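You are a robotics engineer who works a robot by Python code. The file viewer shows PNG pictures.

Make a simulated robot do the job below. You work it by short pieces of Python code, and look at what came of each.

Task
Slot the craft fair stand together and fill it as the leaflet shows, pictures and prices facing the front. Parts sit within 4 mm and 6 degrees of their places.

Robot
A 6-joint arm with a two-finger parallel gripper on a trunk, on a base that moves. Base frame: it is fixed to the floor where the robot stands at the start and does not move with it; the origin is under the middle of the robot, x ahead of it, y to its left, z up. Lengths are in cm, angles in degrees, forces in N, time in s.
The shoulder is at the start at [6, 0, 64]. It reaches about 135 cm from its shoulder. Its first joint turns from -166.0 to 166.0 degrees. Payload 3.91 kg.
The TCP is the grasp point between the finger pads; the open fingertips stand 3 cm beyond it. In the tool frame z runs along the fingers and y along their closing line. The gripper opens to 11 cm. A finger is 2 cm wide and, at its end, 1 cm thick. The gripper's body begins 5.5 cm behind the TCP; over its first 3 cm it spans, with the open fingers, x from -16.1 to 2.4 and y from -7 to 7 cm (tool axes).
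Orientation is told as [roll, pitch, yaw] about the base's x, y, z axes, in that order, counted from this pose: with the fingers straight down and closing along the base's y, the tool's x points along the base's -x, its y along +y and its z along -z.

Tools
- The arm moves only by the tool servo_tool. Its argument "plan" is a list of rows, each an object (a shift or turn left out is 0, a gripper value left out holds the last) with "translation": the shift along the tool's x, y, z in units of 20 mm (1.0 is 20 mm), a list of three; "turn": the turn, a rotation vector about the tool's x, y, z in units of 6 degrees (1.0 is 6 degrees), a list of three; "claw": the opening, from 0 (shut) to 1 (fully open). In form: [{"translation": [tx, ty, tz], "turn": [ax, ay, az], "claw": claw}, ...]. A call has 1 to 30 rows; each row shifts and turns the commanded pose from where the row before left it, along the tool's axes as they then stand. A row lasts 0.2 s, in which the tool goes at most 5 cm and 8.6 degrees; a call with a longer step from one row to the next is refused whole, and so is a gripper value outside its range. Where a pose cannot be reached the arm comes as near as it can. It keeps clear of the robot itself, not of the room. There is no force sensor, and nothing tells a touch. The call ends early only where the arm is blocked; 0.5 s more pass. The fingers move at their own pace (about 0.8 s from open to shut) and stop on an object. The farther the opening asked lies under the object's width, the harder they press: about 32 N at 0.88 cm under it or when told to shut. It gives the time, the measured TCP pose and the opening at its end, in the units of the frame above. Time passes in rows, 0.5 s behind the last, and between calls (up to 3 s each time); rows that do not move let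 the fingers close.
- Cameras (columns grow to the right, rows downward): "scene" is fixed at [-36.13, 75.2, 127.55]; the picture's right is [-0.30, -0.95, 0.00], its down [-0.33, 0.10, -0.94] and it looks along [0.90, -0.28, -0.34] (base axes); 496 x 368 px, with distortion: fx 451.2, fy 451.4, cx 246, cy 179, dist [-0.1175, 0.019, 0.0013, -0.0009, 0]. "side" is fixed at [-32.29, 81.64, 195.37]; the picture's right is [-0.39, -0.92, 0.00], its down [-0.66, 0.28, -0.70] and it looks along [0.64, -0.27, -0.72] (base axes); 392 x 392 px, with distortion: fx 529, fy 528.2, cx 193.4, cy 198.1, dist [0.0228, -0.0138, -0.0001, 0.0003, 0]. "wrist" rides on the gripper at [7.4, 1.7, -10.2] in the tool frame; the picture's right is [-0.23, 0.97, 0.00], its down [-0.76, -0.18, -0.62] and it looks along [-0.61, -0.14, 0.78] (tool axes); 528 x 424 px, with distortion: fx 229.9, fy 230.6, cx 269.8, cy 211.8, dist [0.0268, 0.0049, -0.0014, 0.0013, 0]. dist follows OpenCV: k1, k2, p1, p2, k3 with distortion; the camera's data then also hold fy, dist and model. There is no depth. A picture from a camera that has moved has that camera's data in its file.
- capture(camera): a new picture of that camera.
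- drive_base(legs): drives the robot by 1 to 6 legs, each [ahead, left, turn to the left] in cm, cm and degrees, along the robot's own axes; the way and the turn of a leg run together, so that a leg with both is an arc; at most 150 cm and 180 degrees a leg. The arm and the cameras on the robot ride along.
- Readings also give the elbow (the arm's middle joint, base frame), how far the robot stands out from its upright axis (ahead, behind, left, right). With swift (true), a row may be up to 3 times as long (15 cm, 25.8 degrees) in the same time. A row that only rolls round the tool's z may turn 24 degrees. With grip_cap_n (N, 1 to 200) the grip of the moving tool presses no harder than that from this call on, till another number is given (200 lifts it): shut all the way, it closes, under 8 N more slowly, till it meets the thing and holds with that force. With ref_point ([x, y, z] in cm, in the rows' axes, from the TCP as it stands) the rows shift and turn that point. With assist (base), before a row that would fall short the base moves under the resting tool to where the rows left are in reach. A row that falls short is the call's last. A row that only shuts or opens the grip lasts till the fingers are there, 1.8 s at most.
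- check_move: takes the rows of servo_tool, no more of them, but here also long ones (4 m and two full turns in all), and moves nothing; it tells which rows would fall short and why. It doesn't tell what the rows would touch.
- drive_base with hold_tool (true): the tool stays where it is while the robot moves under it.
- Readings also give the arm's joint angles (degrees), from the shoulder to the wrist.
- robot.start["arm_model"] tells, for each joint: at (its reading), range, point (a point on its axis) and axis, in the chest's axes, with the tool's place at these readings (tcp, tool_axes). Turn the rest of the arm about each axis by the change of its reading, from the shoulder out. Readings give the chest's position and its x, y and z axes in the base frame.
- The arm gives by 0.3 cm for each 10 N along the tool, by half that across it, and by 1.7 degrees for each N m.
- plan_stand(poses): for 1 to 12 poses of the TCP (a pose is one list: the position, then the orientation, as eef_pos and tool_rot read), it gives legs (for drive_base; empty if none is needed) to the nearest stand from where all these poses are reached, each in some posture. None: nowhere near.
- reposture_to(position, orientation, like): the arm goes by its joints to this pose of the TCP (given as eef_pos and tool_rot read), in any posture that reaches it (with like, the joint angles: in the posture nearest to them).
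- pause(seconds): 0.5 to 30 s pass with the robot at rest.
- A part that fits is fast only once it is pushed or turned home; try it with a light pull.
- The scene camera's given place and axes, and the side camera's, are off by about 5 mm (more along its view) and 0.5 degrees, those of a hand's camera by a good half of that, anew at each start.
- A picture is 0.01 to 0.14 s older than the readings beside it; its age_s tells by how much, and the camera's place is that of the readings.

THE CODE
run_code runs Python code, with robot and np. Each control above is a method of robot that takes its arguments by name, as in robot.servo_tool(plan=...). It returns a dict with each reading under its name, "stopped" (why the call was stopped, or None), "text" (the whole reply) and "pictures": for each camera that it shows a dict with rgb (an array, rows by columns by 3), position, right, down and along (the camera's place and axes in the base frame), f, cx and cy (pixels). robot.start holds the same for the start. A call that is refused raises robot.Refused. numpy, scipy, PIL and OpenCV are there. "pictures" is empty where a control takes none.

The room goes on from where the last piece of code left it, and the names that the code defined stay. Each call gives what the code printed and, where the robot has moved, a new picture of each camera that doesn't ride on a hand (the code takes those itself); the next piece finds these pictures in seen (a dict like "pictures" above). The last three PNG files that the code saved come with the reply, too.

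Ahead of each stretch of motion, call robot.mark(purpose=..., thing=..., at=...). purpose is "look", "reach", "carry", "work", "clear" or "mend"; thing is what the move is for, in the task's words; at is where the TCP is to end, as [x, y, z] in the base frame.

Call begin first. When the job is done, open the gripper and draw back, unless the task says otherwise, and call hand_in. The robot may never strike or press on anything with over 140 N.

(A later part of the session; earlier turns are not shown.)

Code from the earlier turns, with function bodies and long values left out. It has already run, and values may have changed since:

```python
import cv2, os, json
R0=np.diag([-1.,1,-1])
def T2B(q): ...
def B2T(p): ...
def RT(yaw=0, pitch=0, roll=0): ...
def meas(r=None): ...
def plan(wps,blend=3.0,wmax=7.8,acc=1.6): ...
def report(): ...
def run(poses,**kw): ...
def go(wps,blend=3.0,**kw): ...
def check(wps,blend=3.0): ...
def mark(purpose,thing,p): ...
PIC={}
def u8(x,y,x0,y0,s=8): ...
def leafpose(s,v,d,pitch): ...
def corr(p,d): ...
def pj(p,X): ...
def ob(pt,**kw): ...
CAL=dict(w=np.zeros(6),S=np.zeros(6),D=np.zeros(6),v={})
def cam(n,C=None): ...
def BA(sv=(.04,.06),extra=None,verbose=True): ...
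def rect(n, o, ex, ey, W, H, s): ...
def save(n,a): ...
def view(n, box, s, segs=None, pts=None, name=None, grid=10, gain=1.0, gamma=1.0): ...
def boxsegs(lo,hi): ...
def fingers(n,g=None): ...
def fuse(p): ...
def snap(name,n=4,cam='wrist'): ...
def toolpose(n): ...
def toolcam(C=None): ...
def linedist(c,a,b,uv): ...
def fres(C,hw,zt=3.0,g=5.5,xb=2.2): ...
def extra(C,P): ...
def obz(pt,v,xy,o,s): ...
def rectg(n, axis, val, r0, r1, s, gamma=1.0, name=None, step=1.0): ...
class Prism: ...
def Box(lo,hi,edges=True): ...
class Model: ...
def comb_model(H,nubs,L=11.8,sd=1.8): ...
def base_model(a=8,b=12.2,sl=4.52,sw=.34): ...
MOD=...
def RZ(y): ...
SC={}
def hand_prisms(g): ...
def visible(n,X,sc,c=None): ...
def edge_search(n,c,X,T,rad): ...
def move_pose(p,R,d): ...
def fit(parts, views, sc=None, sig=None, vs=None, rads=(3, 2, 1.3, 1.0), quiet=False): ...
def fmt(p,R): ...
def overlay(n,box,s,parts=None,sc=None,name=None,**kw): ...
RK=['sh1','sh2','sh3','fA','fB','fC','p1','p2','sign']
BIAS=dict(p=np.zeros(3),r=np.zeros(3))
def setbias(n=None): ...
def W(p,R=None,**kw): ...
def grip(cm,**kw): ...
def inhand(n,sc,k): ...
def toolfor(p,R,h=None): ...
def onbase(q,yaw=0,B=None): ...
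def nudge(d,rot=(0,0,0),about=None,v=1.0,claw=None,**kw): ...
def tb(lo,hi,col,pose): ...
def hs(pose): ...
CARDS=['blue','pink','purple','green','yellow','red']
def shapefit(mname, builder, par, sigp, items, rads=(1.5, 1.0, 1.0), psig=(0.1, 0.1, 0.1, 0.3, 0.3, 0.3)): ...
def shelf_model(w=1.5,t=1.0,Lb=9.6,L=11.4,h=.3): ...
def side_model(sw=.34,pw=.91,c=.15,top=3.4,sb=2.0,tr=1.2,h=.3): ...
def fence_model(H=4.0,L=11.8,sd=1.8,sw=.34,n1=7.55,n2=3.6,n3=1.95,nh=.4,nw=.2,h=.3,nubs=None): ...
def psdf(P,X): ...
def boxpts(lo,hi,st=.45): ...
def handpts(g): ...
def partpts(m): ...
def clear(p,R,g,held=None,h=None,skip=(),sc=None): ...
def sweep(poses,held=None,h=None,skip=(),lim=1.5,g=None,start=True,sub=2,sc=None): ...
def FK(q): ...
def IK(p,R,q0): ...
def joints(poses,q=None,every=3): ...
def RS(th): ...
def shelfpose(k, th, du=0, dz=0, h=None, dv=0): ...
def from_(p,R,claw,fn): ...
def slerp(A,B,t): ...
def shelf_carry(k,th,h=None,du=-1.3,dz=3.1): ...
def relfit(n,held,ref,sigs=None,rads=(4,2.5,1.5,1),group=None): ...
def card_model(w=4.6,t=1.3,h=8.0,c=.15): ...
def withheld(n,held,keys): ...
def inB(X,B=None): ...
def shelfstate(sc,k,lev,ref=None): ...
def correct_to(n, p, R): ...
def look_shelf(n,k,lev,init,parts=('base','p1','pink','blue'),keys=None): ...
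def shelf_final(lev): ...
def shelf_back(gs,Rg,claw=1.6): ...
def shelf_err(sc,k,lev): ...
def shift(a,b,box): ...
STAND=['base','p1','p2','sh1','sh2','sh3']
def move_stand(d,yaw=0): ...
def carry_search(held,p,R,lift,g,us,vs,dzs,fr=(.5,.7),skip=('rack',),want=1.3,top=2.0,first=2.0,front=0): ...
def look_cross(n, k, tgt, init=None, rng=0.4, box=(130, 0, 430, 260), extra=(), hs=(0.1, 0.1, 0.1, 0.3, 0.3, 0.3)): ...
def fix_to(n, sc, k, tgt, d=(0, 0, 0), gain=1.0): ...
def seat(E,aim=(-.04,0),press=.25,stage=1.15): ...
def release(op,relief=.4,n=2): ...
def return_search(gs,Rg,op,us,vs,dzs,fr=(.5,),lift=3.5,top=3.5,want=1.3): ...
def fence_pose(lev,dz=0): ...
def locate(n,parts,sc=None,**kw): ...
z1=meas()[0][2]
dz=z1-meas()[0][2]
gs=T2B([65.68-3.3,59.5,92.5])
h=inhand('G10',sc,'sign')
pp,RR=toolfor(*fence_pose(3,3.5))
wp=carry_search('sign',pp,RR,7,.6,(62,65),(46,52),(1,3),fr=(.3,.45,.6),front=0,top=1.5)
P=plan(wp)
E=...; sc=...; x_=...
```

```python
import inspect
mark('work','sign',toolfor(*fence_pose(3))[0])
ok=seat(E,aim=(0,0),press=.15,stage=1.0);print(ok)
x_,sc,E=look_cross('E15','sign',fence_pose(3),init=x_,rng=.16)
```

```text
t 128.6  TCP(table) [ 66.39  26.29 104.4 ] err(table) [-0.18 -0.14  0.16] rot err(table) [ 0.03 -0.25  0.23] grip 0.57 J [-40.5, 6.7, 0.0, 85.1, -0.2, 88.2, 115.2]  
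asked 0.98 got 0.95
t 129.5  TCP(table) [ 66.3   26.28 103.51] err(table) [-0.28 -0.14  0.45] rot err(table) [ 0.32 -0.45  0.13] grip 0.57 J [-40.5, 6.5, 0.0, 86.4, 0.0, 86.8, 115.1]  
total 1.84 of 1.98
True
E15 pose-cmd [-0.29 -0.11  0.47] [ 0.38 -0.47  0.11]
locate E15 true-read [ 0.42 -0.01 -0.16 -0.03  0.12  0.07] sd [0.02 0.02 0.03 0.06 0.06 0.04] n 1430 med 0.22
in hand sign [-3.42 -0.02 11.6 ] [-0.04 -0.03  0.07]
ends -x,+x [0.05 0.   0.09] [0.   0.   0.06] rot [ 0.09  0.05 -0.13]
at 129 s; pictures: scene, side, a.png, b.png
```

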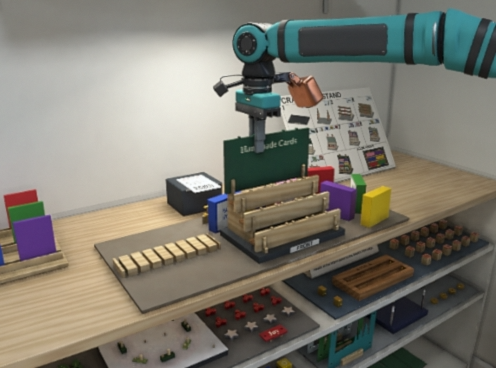

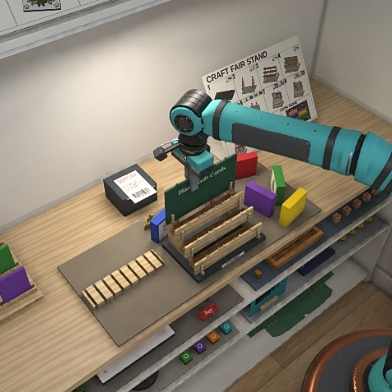

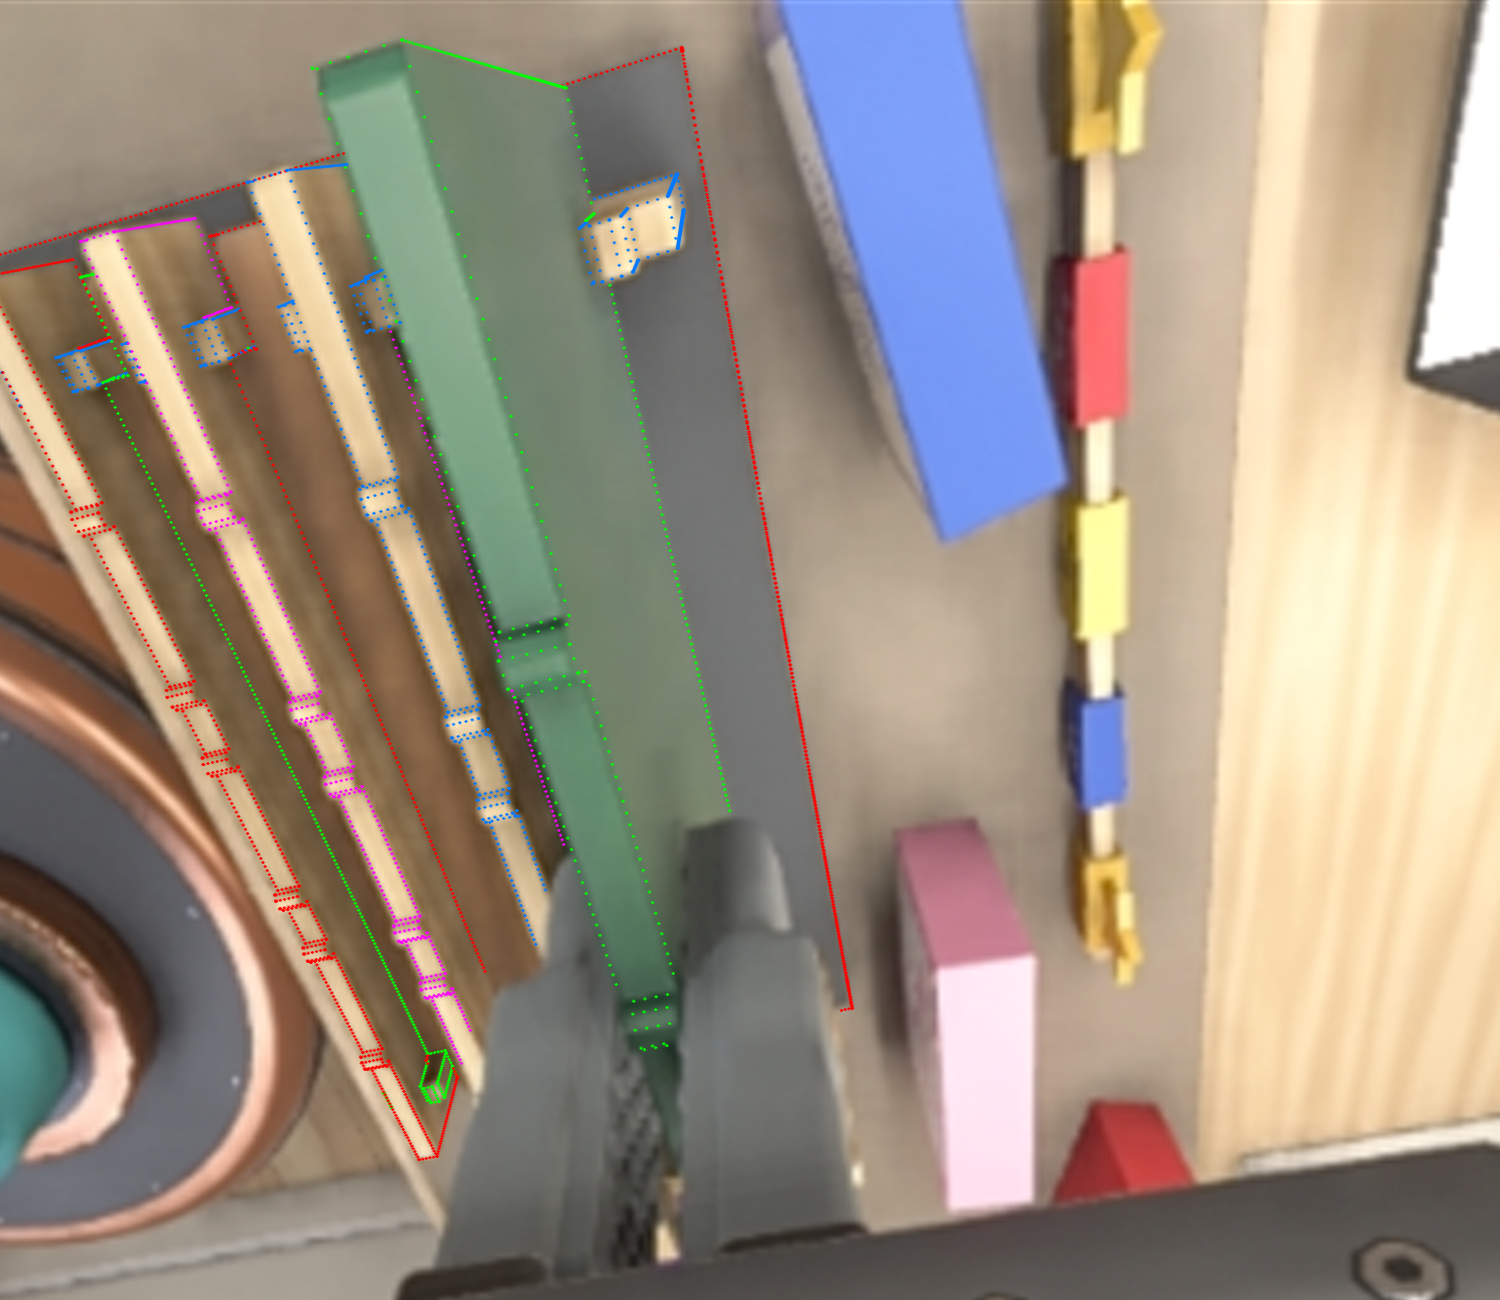

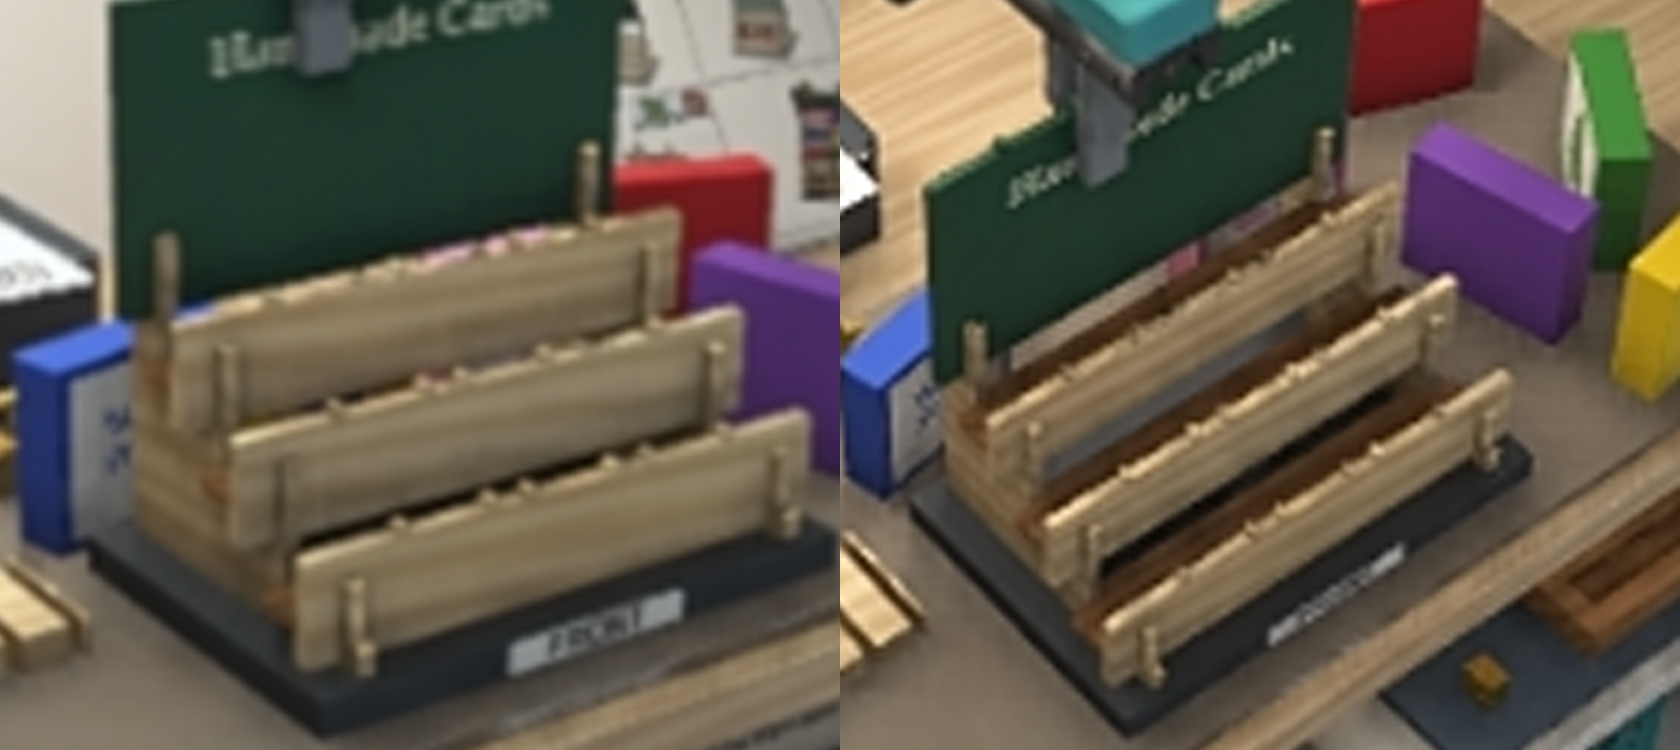

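```python
P=T2B([78.3,24,83])
for n in PIC:
    c=cam(n)
    if c['f']>300: continue
    X=np.array([T2B([78.3,v,83]) for v in (12,24,36)])
    if ((X-c['position'])@c['along']).min()<1: continue
    q=pj(c,X)
    if ((q[:,0]>0)&(q[:,0]<528)&(q[:,1]>0)&(q[:,1]<424)).sum()>=2: print(n,B2T(c['position']).round(1),q.round().tolist(), n in CAL['v'])
```

```text
w0 [ 20.4  56.9 119.7] [[233.0, 319.0], [266.0, 309.0], [302.0, 298.0]] False
L1 [ 52.8  47.4 108.9] [[108.0, 268.0], [171.0, 256.0], [239.0, 244.0]] True
L2 [ 57.   21.1 106.5] [[239.0, 224.0], [324.0, 207.0], [421.0, 189.0]] True
L3 [ 59.7  41.1 109.6] [[114.0, 230.0], [186.0, 216.0], [264.0, 201.0]] True
H1 [ 60.   56.3 105.9] [[4.0, 263.0], [78.0, 249.0], [155.0, 235.0]] False
G1 [ 60.3  56.4 101.3] [[-36.0, 292.0], [49.0, 277.0], [137.0, 261.0]] False
A1 [ 54.9  15.1 103.6] [[285.0, 253.0], [379.0, 238.0], [488.0, 221.0]] False
A1b [ 54.9  15.  103.6] [[286.0, 253.0], [380.0, 238.0], [490.0, 221.0]] True
A2 [ 55.   14.9 101.9] [[287.0, 263.0], [386.0, 248.0], [503.0, 231.0]] True
A3 [ 55.  15. 102.] [[287.0, 262.0], [385.0, 247.0], [501.0, 230.0]] False
A4 [ 55.   15.  102.3] [[287.0, 260.0], [384.0, 245.0], [499.0, 229.0]] False
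A5 [ 54.9  14.9 101.9] [[287.0, 263.0], [385.0, 248.0], [501.0, 232.0]] False
A6 [ 55.1  15.  102.2] [[287.0, 260.0], [385.0, 246.0], [501.0, 229.0]] False
A7 [ 55.   15.  101.7] [[287.0, 263.0], [387.0, 249.0], [504.0, 232.0]] False
H2 [ 60.1  59.  105.9] [[-13.0, 265.0], [61.0, 252.0], [137.0, 238.0]] False
G2 [ 60.   59.1 101.7] [[-51.0, 290.0], [33.0, 276.0], [119.0, 262.0]] False
B1 [ 54.7  34.9 103.6] [[150.0, 275.0], [229.0, 263.0], [316.0, 250.0]] False
B2 [ 54.8  34.9 103.2] [[148.0, 278.0], [228.0, 265.0], [316.0, 252.0]] False
B3 [ 54.9  34.9 103. ] [[148.0, 279.0], [229.0, 266.0], [317.0, 253.0]] False
B4 [ 54.8  35.  102.2] [[146.0, 283.0], [228.0, 270.0], [318.0, 257.0]] False
G3 [54.6 40.9 95.8] [[79.0, 338.0], [172.0, 325.0], [274.0, 312.0]] False
G4 [54.7 40.9 95.8] [[78.0, 338.0], [172.0, 325.0], [274.0, 312.0]] False
C1 [49.6 11.9 93. ] [[320.0, 9.0], [328.0, 132.0], [333.0, 204.0]] True
C2 [50.8 11.8 92.5] [[319.0, 12.0], [326.0, 137.0], [331.0, 210.0]] True
C3 [50.8 11.9 90.3] [[297.0, 17.0], [311.0, 141.0], [319.0, 214.0]] True
C4 [50.8 11.8 90.4] [[297.0, 18.0], [311.0, 142.0], [319.0, 214.0]] True
G5 [54.5 43.4 95.8] [[59.0, 343.0], [152.0, 330.0], [251.0, 317.0]] False
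C5 [45.7 11.7 90.2] [[282.0, 25.0], [298.0, 132.0], [308.0, 199.0]] True
C6 [46.9 11.9 89.7] [[279.0, 24.0], [296.0, 134.0], [307.0, 202.0]] True
C7 [46.9 11.9 87.4] [[259.0, 30.0], [280.0, 139.0], [294.0, 206.0]] True
G6 [56.5 46.1 96.6] [[25.0, 357.0], [122.0, 344.0], [225.0, 331.0]] False
C8 [40.9 13.7 87.6] [[252.0, 54.0], [272.0, 143.0], [285.0, 205.0]] True
C9 [42.  13.7 87. ] [[248.0, 54.0], [270.0, 145.0], [285.0, 209.0]] True
C10 [42.  13.7 84.8] [[233.0, 58.0], [257.0, 148.0], [273.0, 211.0]] True
C11 [42.2 13.7 84.9] [[233.0, 57.0], [257.0, 148.0], [273.0, 212.0]] True
G7 [54.3 48.6 96.1] [[23.0, 346.0], [113.0, 333.0], [207.0, 320.0]] True
E1 [ 64.8  34.3 107.4] [[403.0, 209.0], [421.0, 116.0], [461.0, -73.0]] True
E2 [ 64.8  34.  105.9] [[413.0, 214.0], [433.0, 117.0], [484.0, -92.0]] True
E3 [ 64.7  34.2 104.1] [[421.0, 223.0], [446.0, 124.0], [511.0, -107.0]] True
G8 [54.8 51.1 96.3] [[1.0, 347.0], [91.0, 333.0], [185.0, 320.0]] False
E4 [ 60.9  33.8 104.8] [[454.0, 211.0], [492.0, 104.0], [598.0, -158.0]] True
E5 [ 60.6  33.7 103. ] [[466.0, 224.0], [511.0, 113.0], [650.0, -178.0]] True
G9 [54.7 54.  96.1] [[-14.0, 349.0], [73.0, 336.0], [165.0, 324.0]] False
G10 [ 54.7  61.6 102.7] [[-16.0, 308.0], [57.0, 296.0], [131.0, 284.0]] False
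E13 [ 68.6  33.9 116.9] [[355.0, 176.0], [355.0, 99.0], [358.0, -32.0]] True
E14 [ 68.8  33.9 115.4] [[358.0, 179.0], [360.0, 99.0], [364.0, -39.0]] True
E15 [ 68.7  33.8 113.6] [[361.0, 186.0], [363.0, 104.0], [368.0, -40.0]] True
at 129 s; pictures: none, as the robot has not moved
```

```python
ims=[rectg(n,'u',78.0,(9,39),(79.5,88.5),50,gamma=.8) for n in ['L2','L3','A1b','B1']]
save('a.png',np.vstack(ims))
ims=[rectg(n,'u',78.0,(9,39),(79.5,88.5),50,gamma=.8) for n in ['C1','C3','C5','G3']]
save('b.png',np.vstack(ims))
ims=[rectg(n,'z',83.2,(9,39),(75,82),50,gamma=.8) for n in ['E15','E13','E1','E3','E5']]
save('c.png',np.vstack(ims))
```

```text
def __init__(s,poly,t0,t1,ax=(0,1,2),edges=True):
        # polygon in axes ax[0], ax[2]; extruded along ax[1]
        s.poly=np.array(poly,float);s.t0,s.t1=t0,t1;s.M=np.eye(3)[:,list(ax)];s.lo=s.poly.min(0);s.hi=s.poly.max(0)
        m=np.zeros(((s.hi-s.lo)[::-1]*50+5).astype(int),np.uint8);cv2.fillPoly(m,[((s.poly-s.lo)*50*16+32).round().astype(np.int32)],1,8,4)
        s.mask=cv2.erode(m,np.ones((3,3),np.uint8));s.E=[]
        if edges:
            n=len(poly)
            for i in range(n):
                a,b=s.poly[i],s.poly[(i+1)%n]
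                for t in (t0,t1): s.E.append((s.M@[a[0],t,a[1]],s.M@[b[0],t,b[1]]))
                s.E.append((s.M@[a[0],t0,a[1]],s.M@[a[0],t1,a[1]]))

at 129 s; pictures: a.png, b.png, c.png
```

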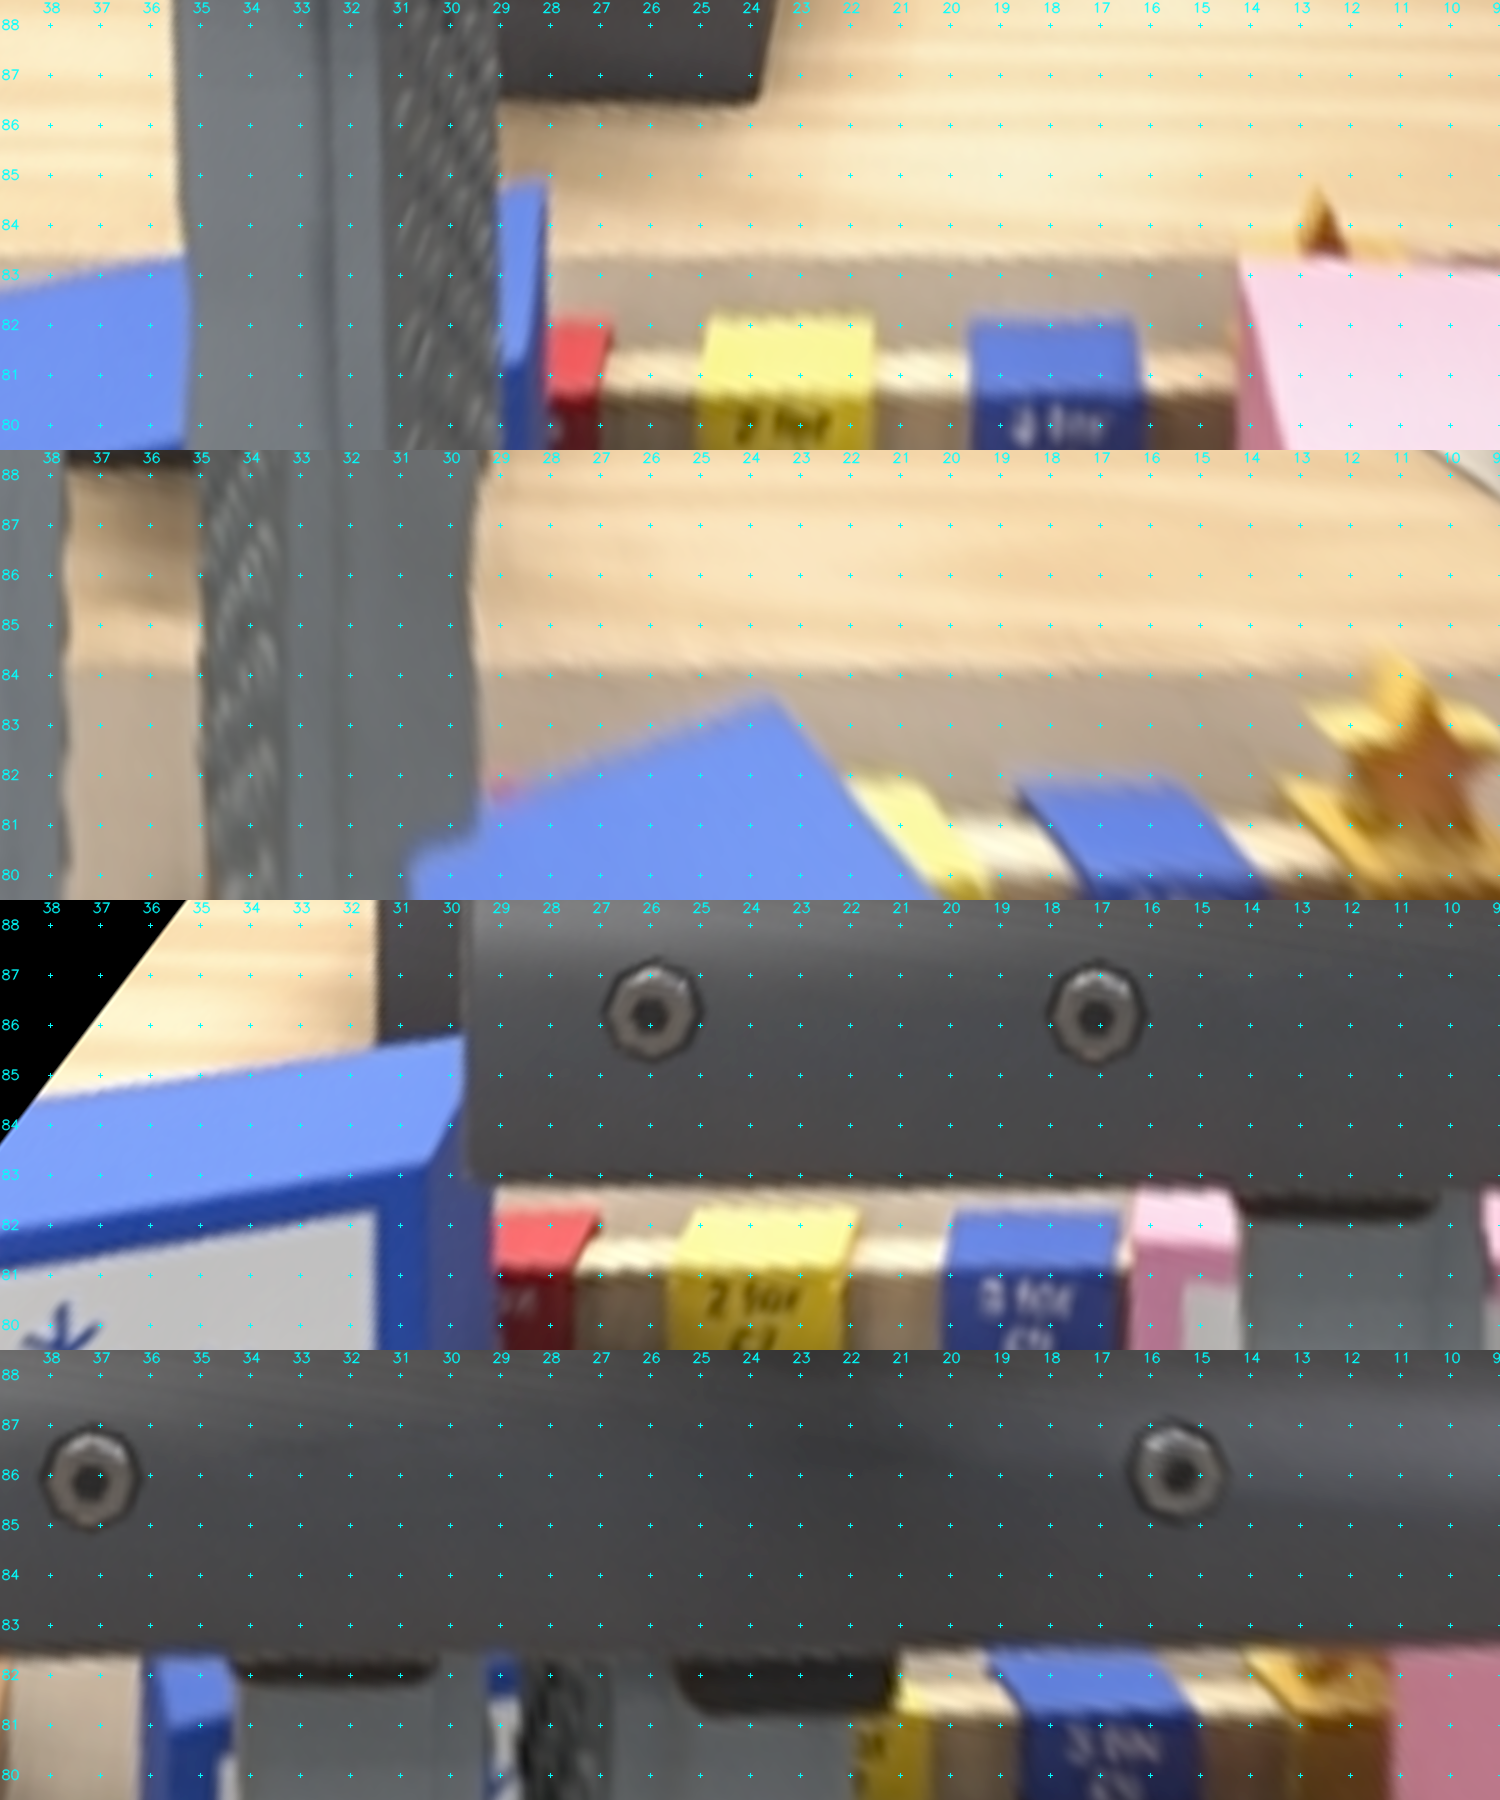

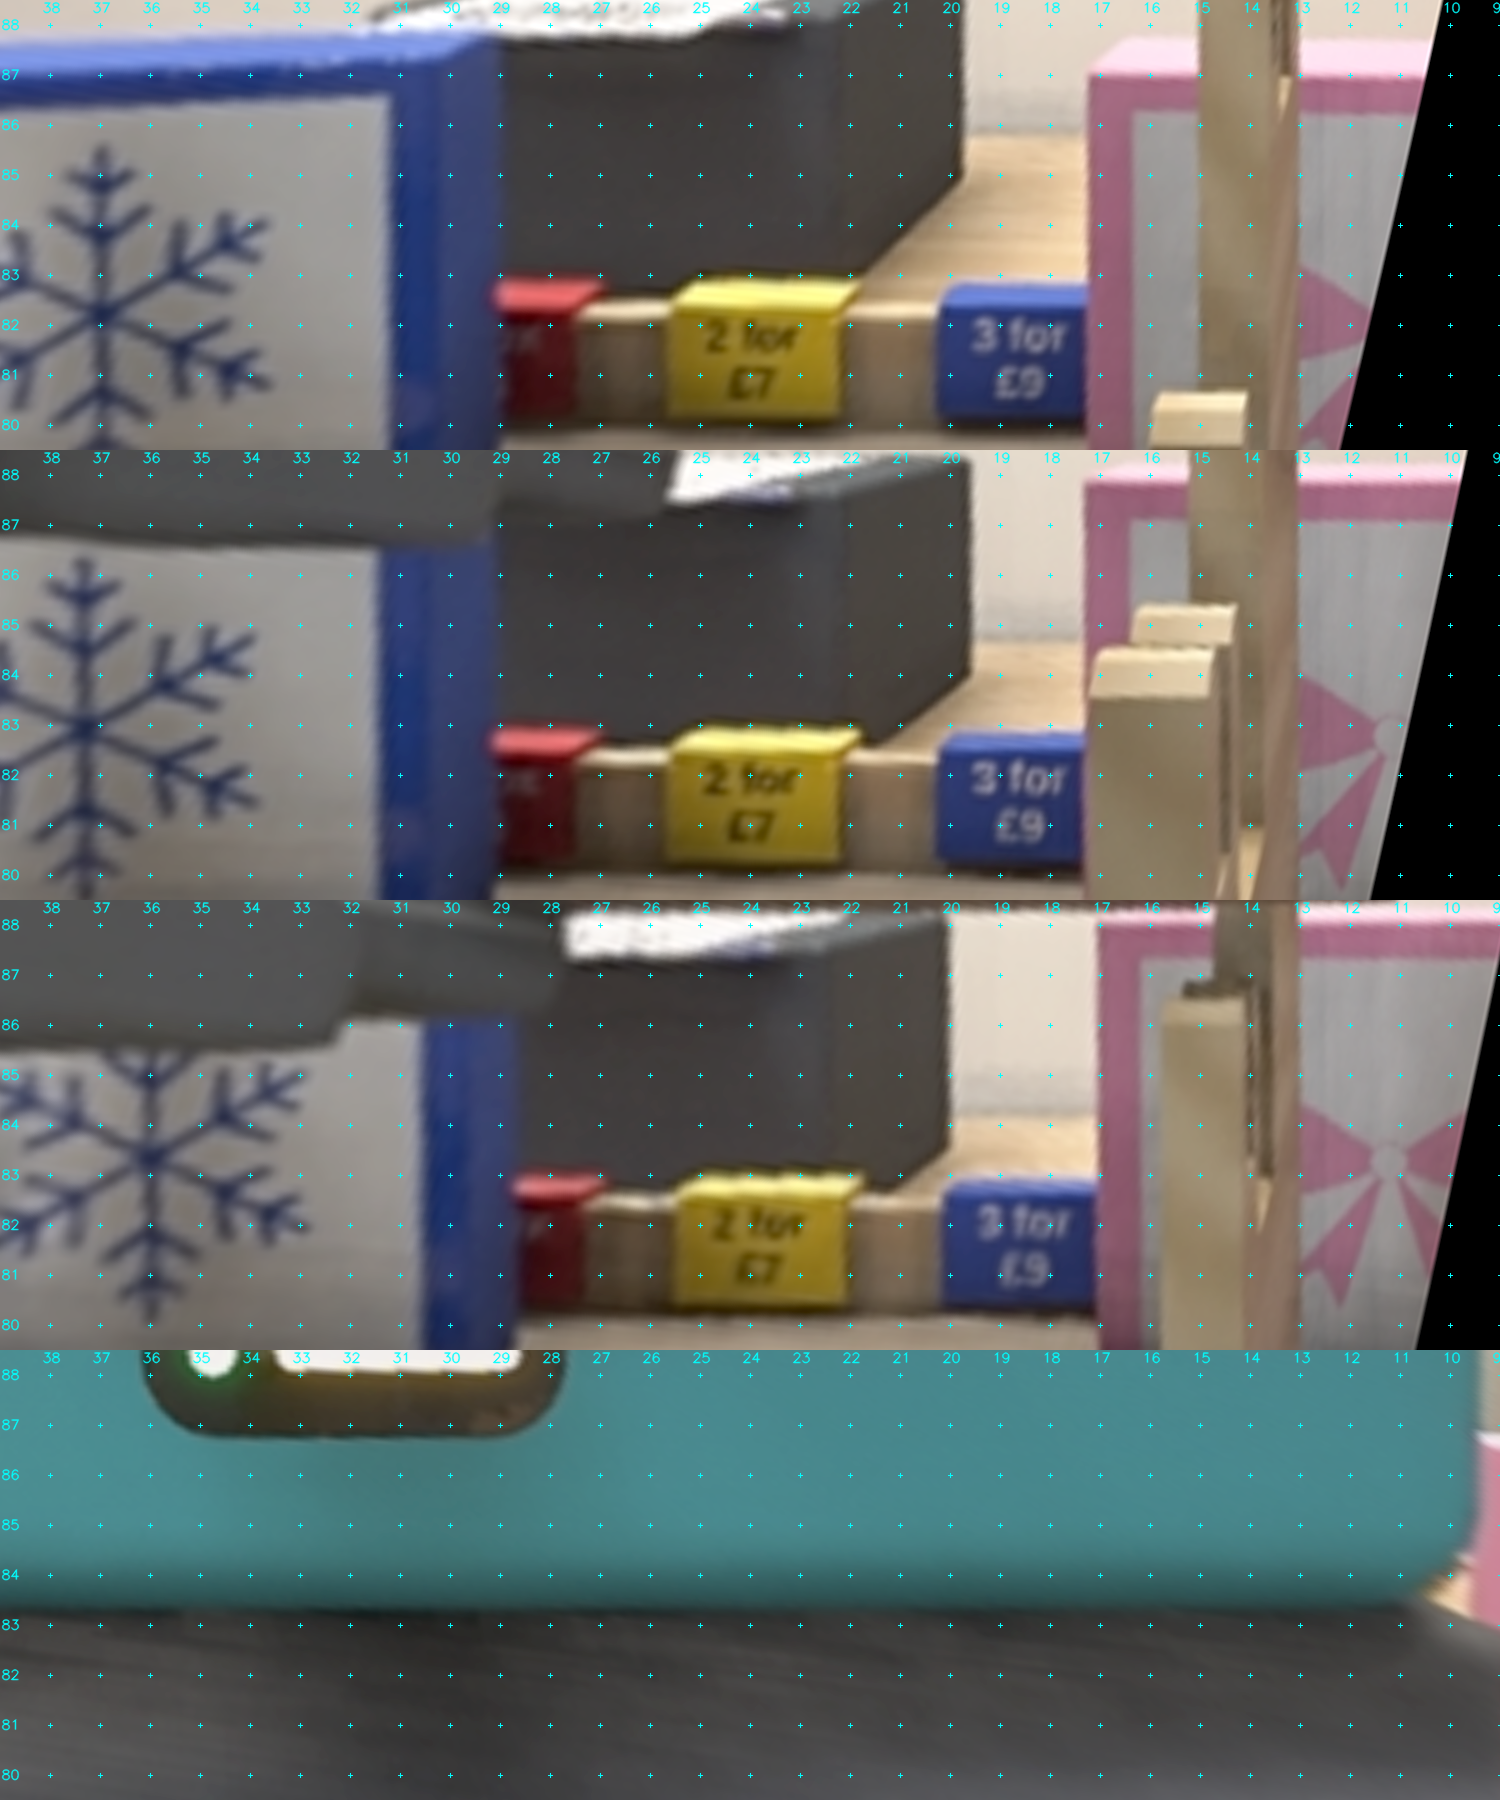

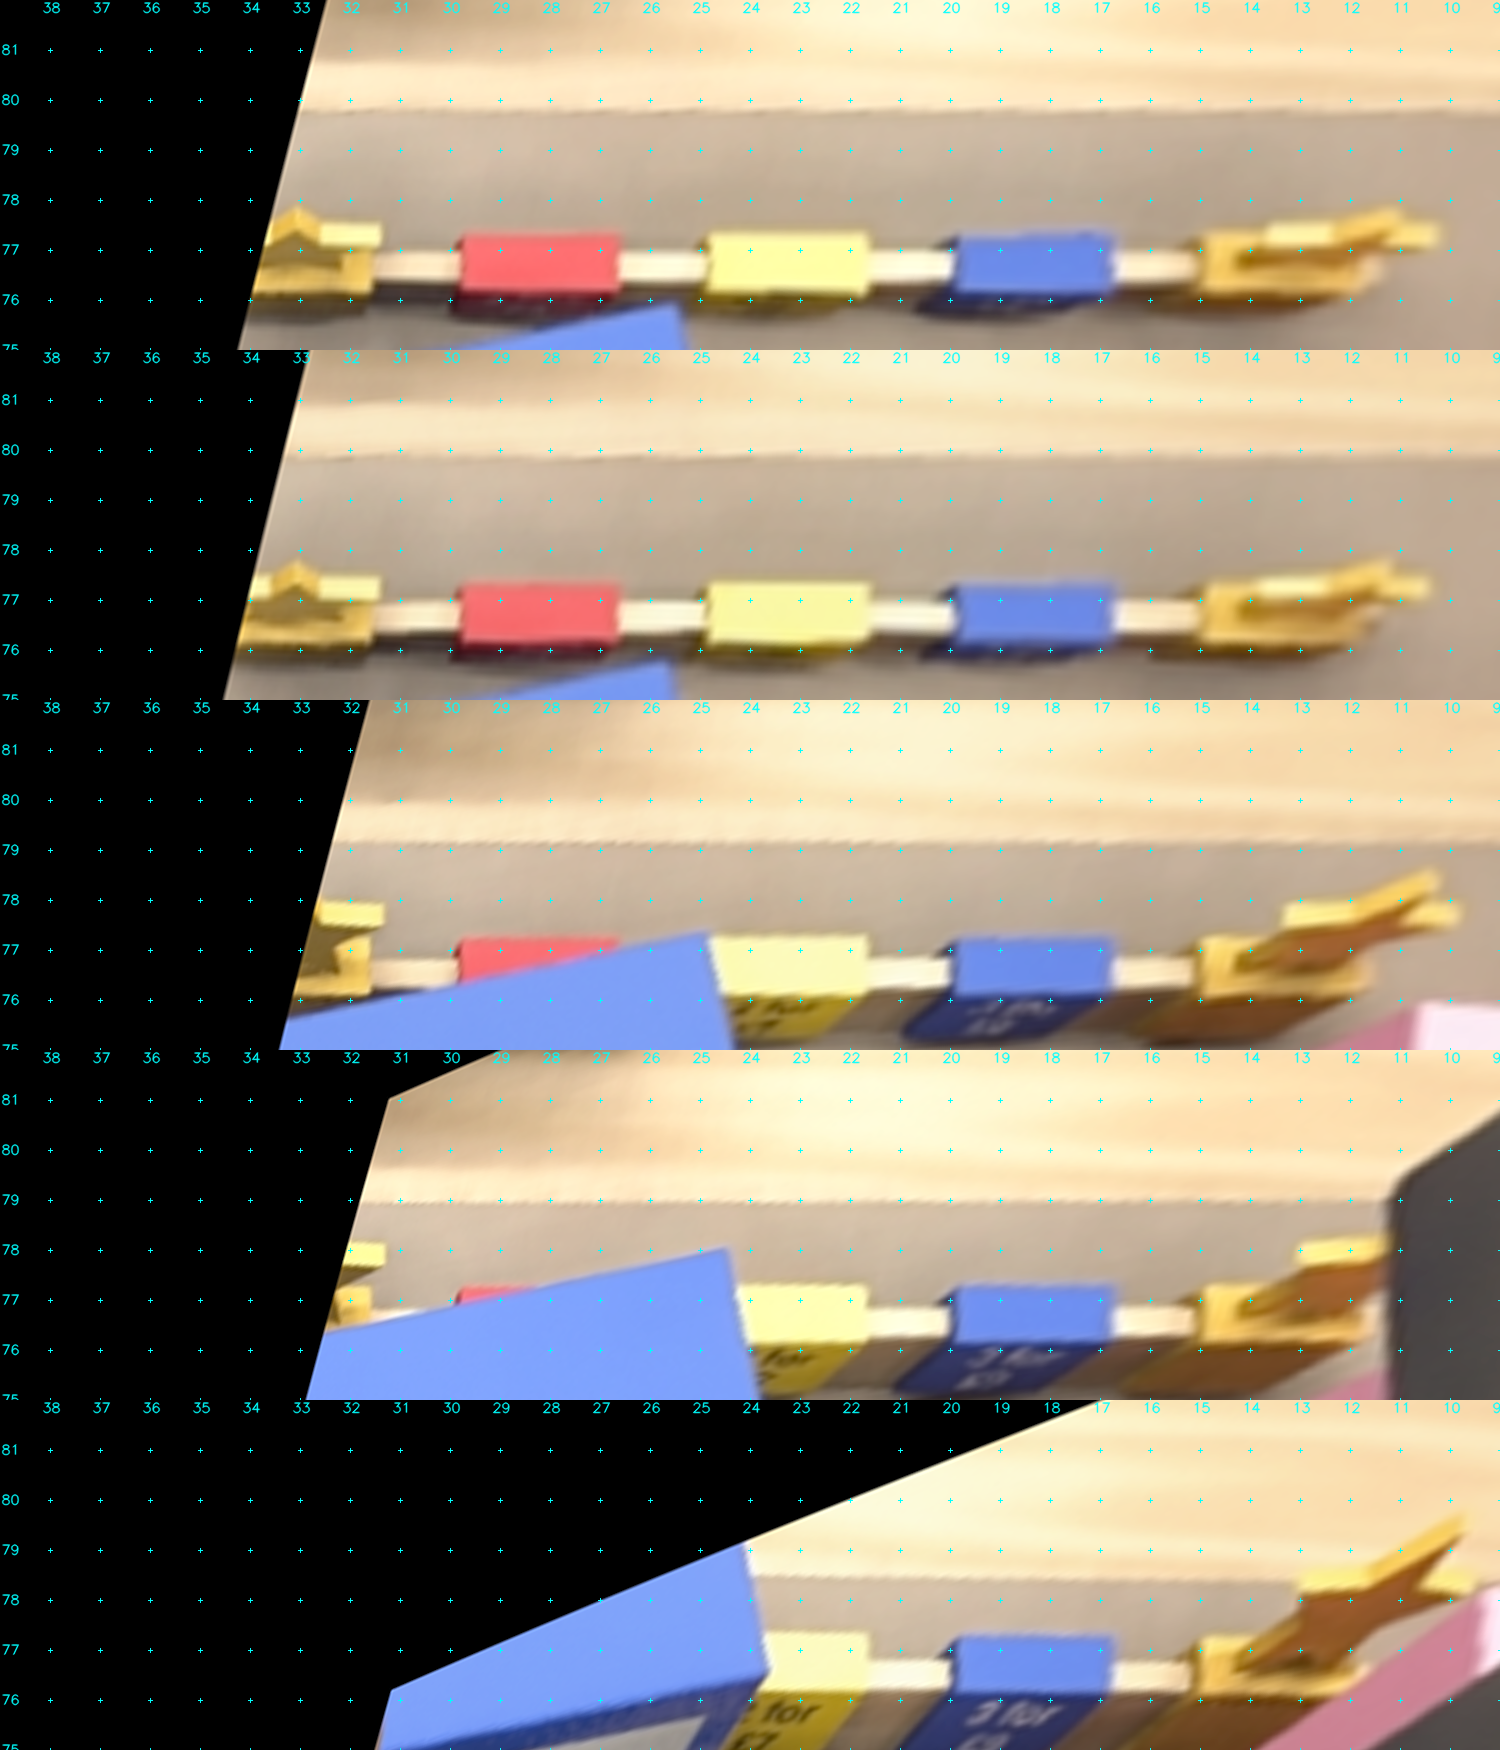

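```python
def tagm(w=3.2,t=1.2,hf=2.25,hb=1.6,top=.3,wall=.25):
    # origin: top centre; -y is the front; x along the width
    poly=[(-t/2,0),(t/2,0),(t/2,-hb),(t/2-wall,-hb),(t/2-wall,-top),(-t/2+wall,-top),(-t/2+wall,-hf),(-t/2,-hf)]
    return Model([Prism(poly,-w/2,w/2,ax=(1,0,2))],minlen=.4)
def starm(w=3.2,t=1.2,hf=2.25,hb=1.6,top=.3,wall=.25,ro=1.75,ri=.75,zc=1.3,ts=.45):
    poly=[(-t/2,0),(t/2,0),(t/2,-hb),(t/2-wall,-hb),(t/2-wall,-top),(-t/2+wall,-top),(-t/2+wall,-hf),(-t/2,-hf)]
    st=[((ro if i%2==0 else ri)*np.sin(i*np.pi/5),zc+(ro if i%2==0 else ri)*np.cos(i*np.pi/5)) for i in range(10)]
    return Model([Prism(poly,-w/2,w/2,ax=(1,0,2)),Prism(st,-ts/2,ts/2)],minlen=.4)
MOD['tag']=tagm();MOD['star']=starm()
MOD['rail']=Model([Box((-11.5,-.3,-2.2),(11.5,.3,0))])
for k,v in dict(starL=33.15,tR=28.2,tY=23.25,tB=18.3,starR=13.4).items(): SC[k]=['star' if 'star' in k else 'tag',T2B([76.72,v,83.2]),RZ(-90)]
SC['rail']=['rail',T2B([76.72,23.25,82.9]),RZ(-90)]
CLIPS=['starL','tR','tY','tB','starR']
MOD['junk']=Model(MOD['junk'].P[:4])
def box_for(n,X,m=12):
    q=pj(cam(n),np.array(X));return tuple(int(a) for a in (*(q.min(0)-m),*(q.max(0)+m)))
def ovl(n,parts,s=None,size=900,m=10,sc=None,**kw):
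    sc=sc or SC;X=np.concatenate([sc[k][1]+MOD[sc[k][0]].X@sc[k][2].T for k in parts]);b=box_for(n,X,m);s=size/max(b[2]-b[0],b[3]-b[1])
    im=overlay(n,b,s,parts=parts,sc=sc,grid=0,**kw);out=np.zeros((size,size,3),np.uint8);out[:im.shape[0],:im.shape[1]]=im[:size,:size];cv2.putText(out,n,(5,20),0,.7,(255,255,0),2);return out
sc0={k:SC[k] for k in CLIPS+['rail']+CARDS}
save('a.png',np.vstack([np.hstack([ovl(n,['starR'],size=600,sc=sc0,m=6,gamma=.8) for n in ns]) for ns in (['E15','E1','E5'],['L3','L1','B1'])]))
save('b.png',np.vstack([np.hstack([ovl(n,['tY','tB'],size=600,sc=sc0,m=6,gamma=.8) for n in ns]) for ns in (['E15','E1','E5'],['L2','C1','C3'])]))
```

```text
at 129 s; pictures: a.png, b.png
```

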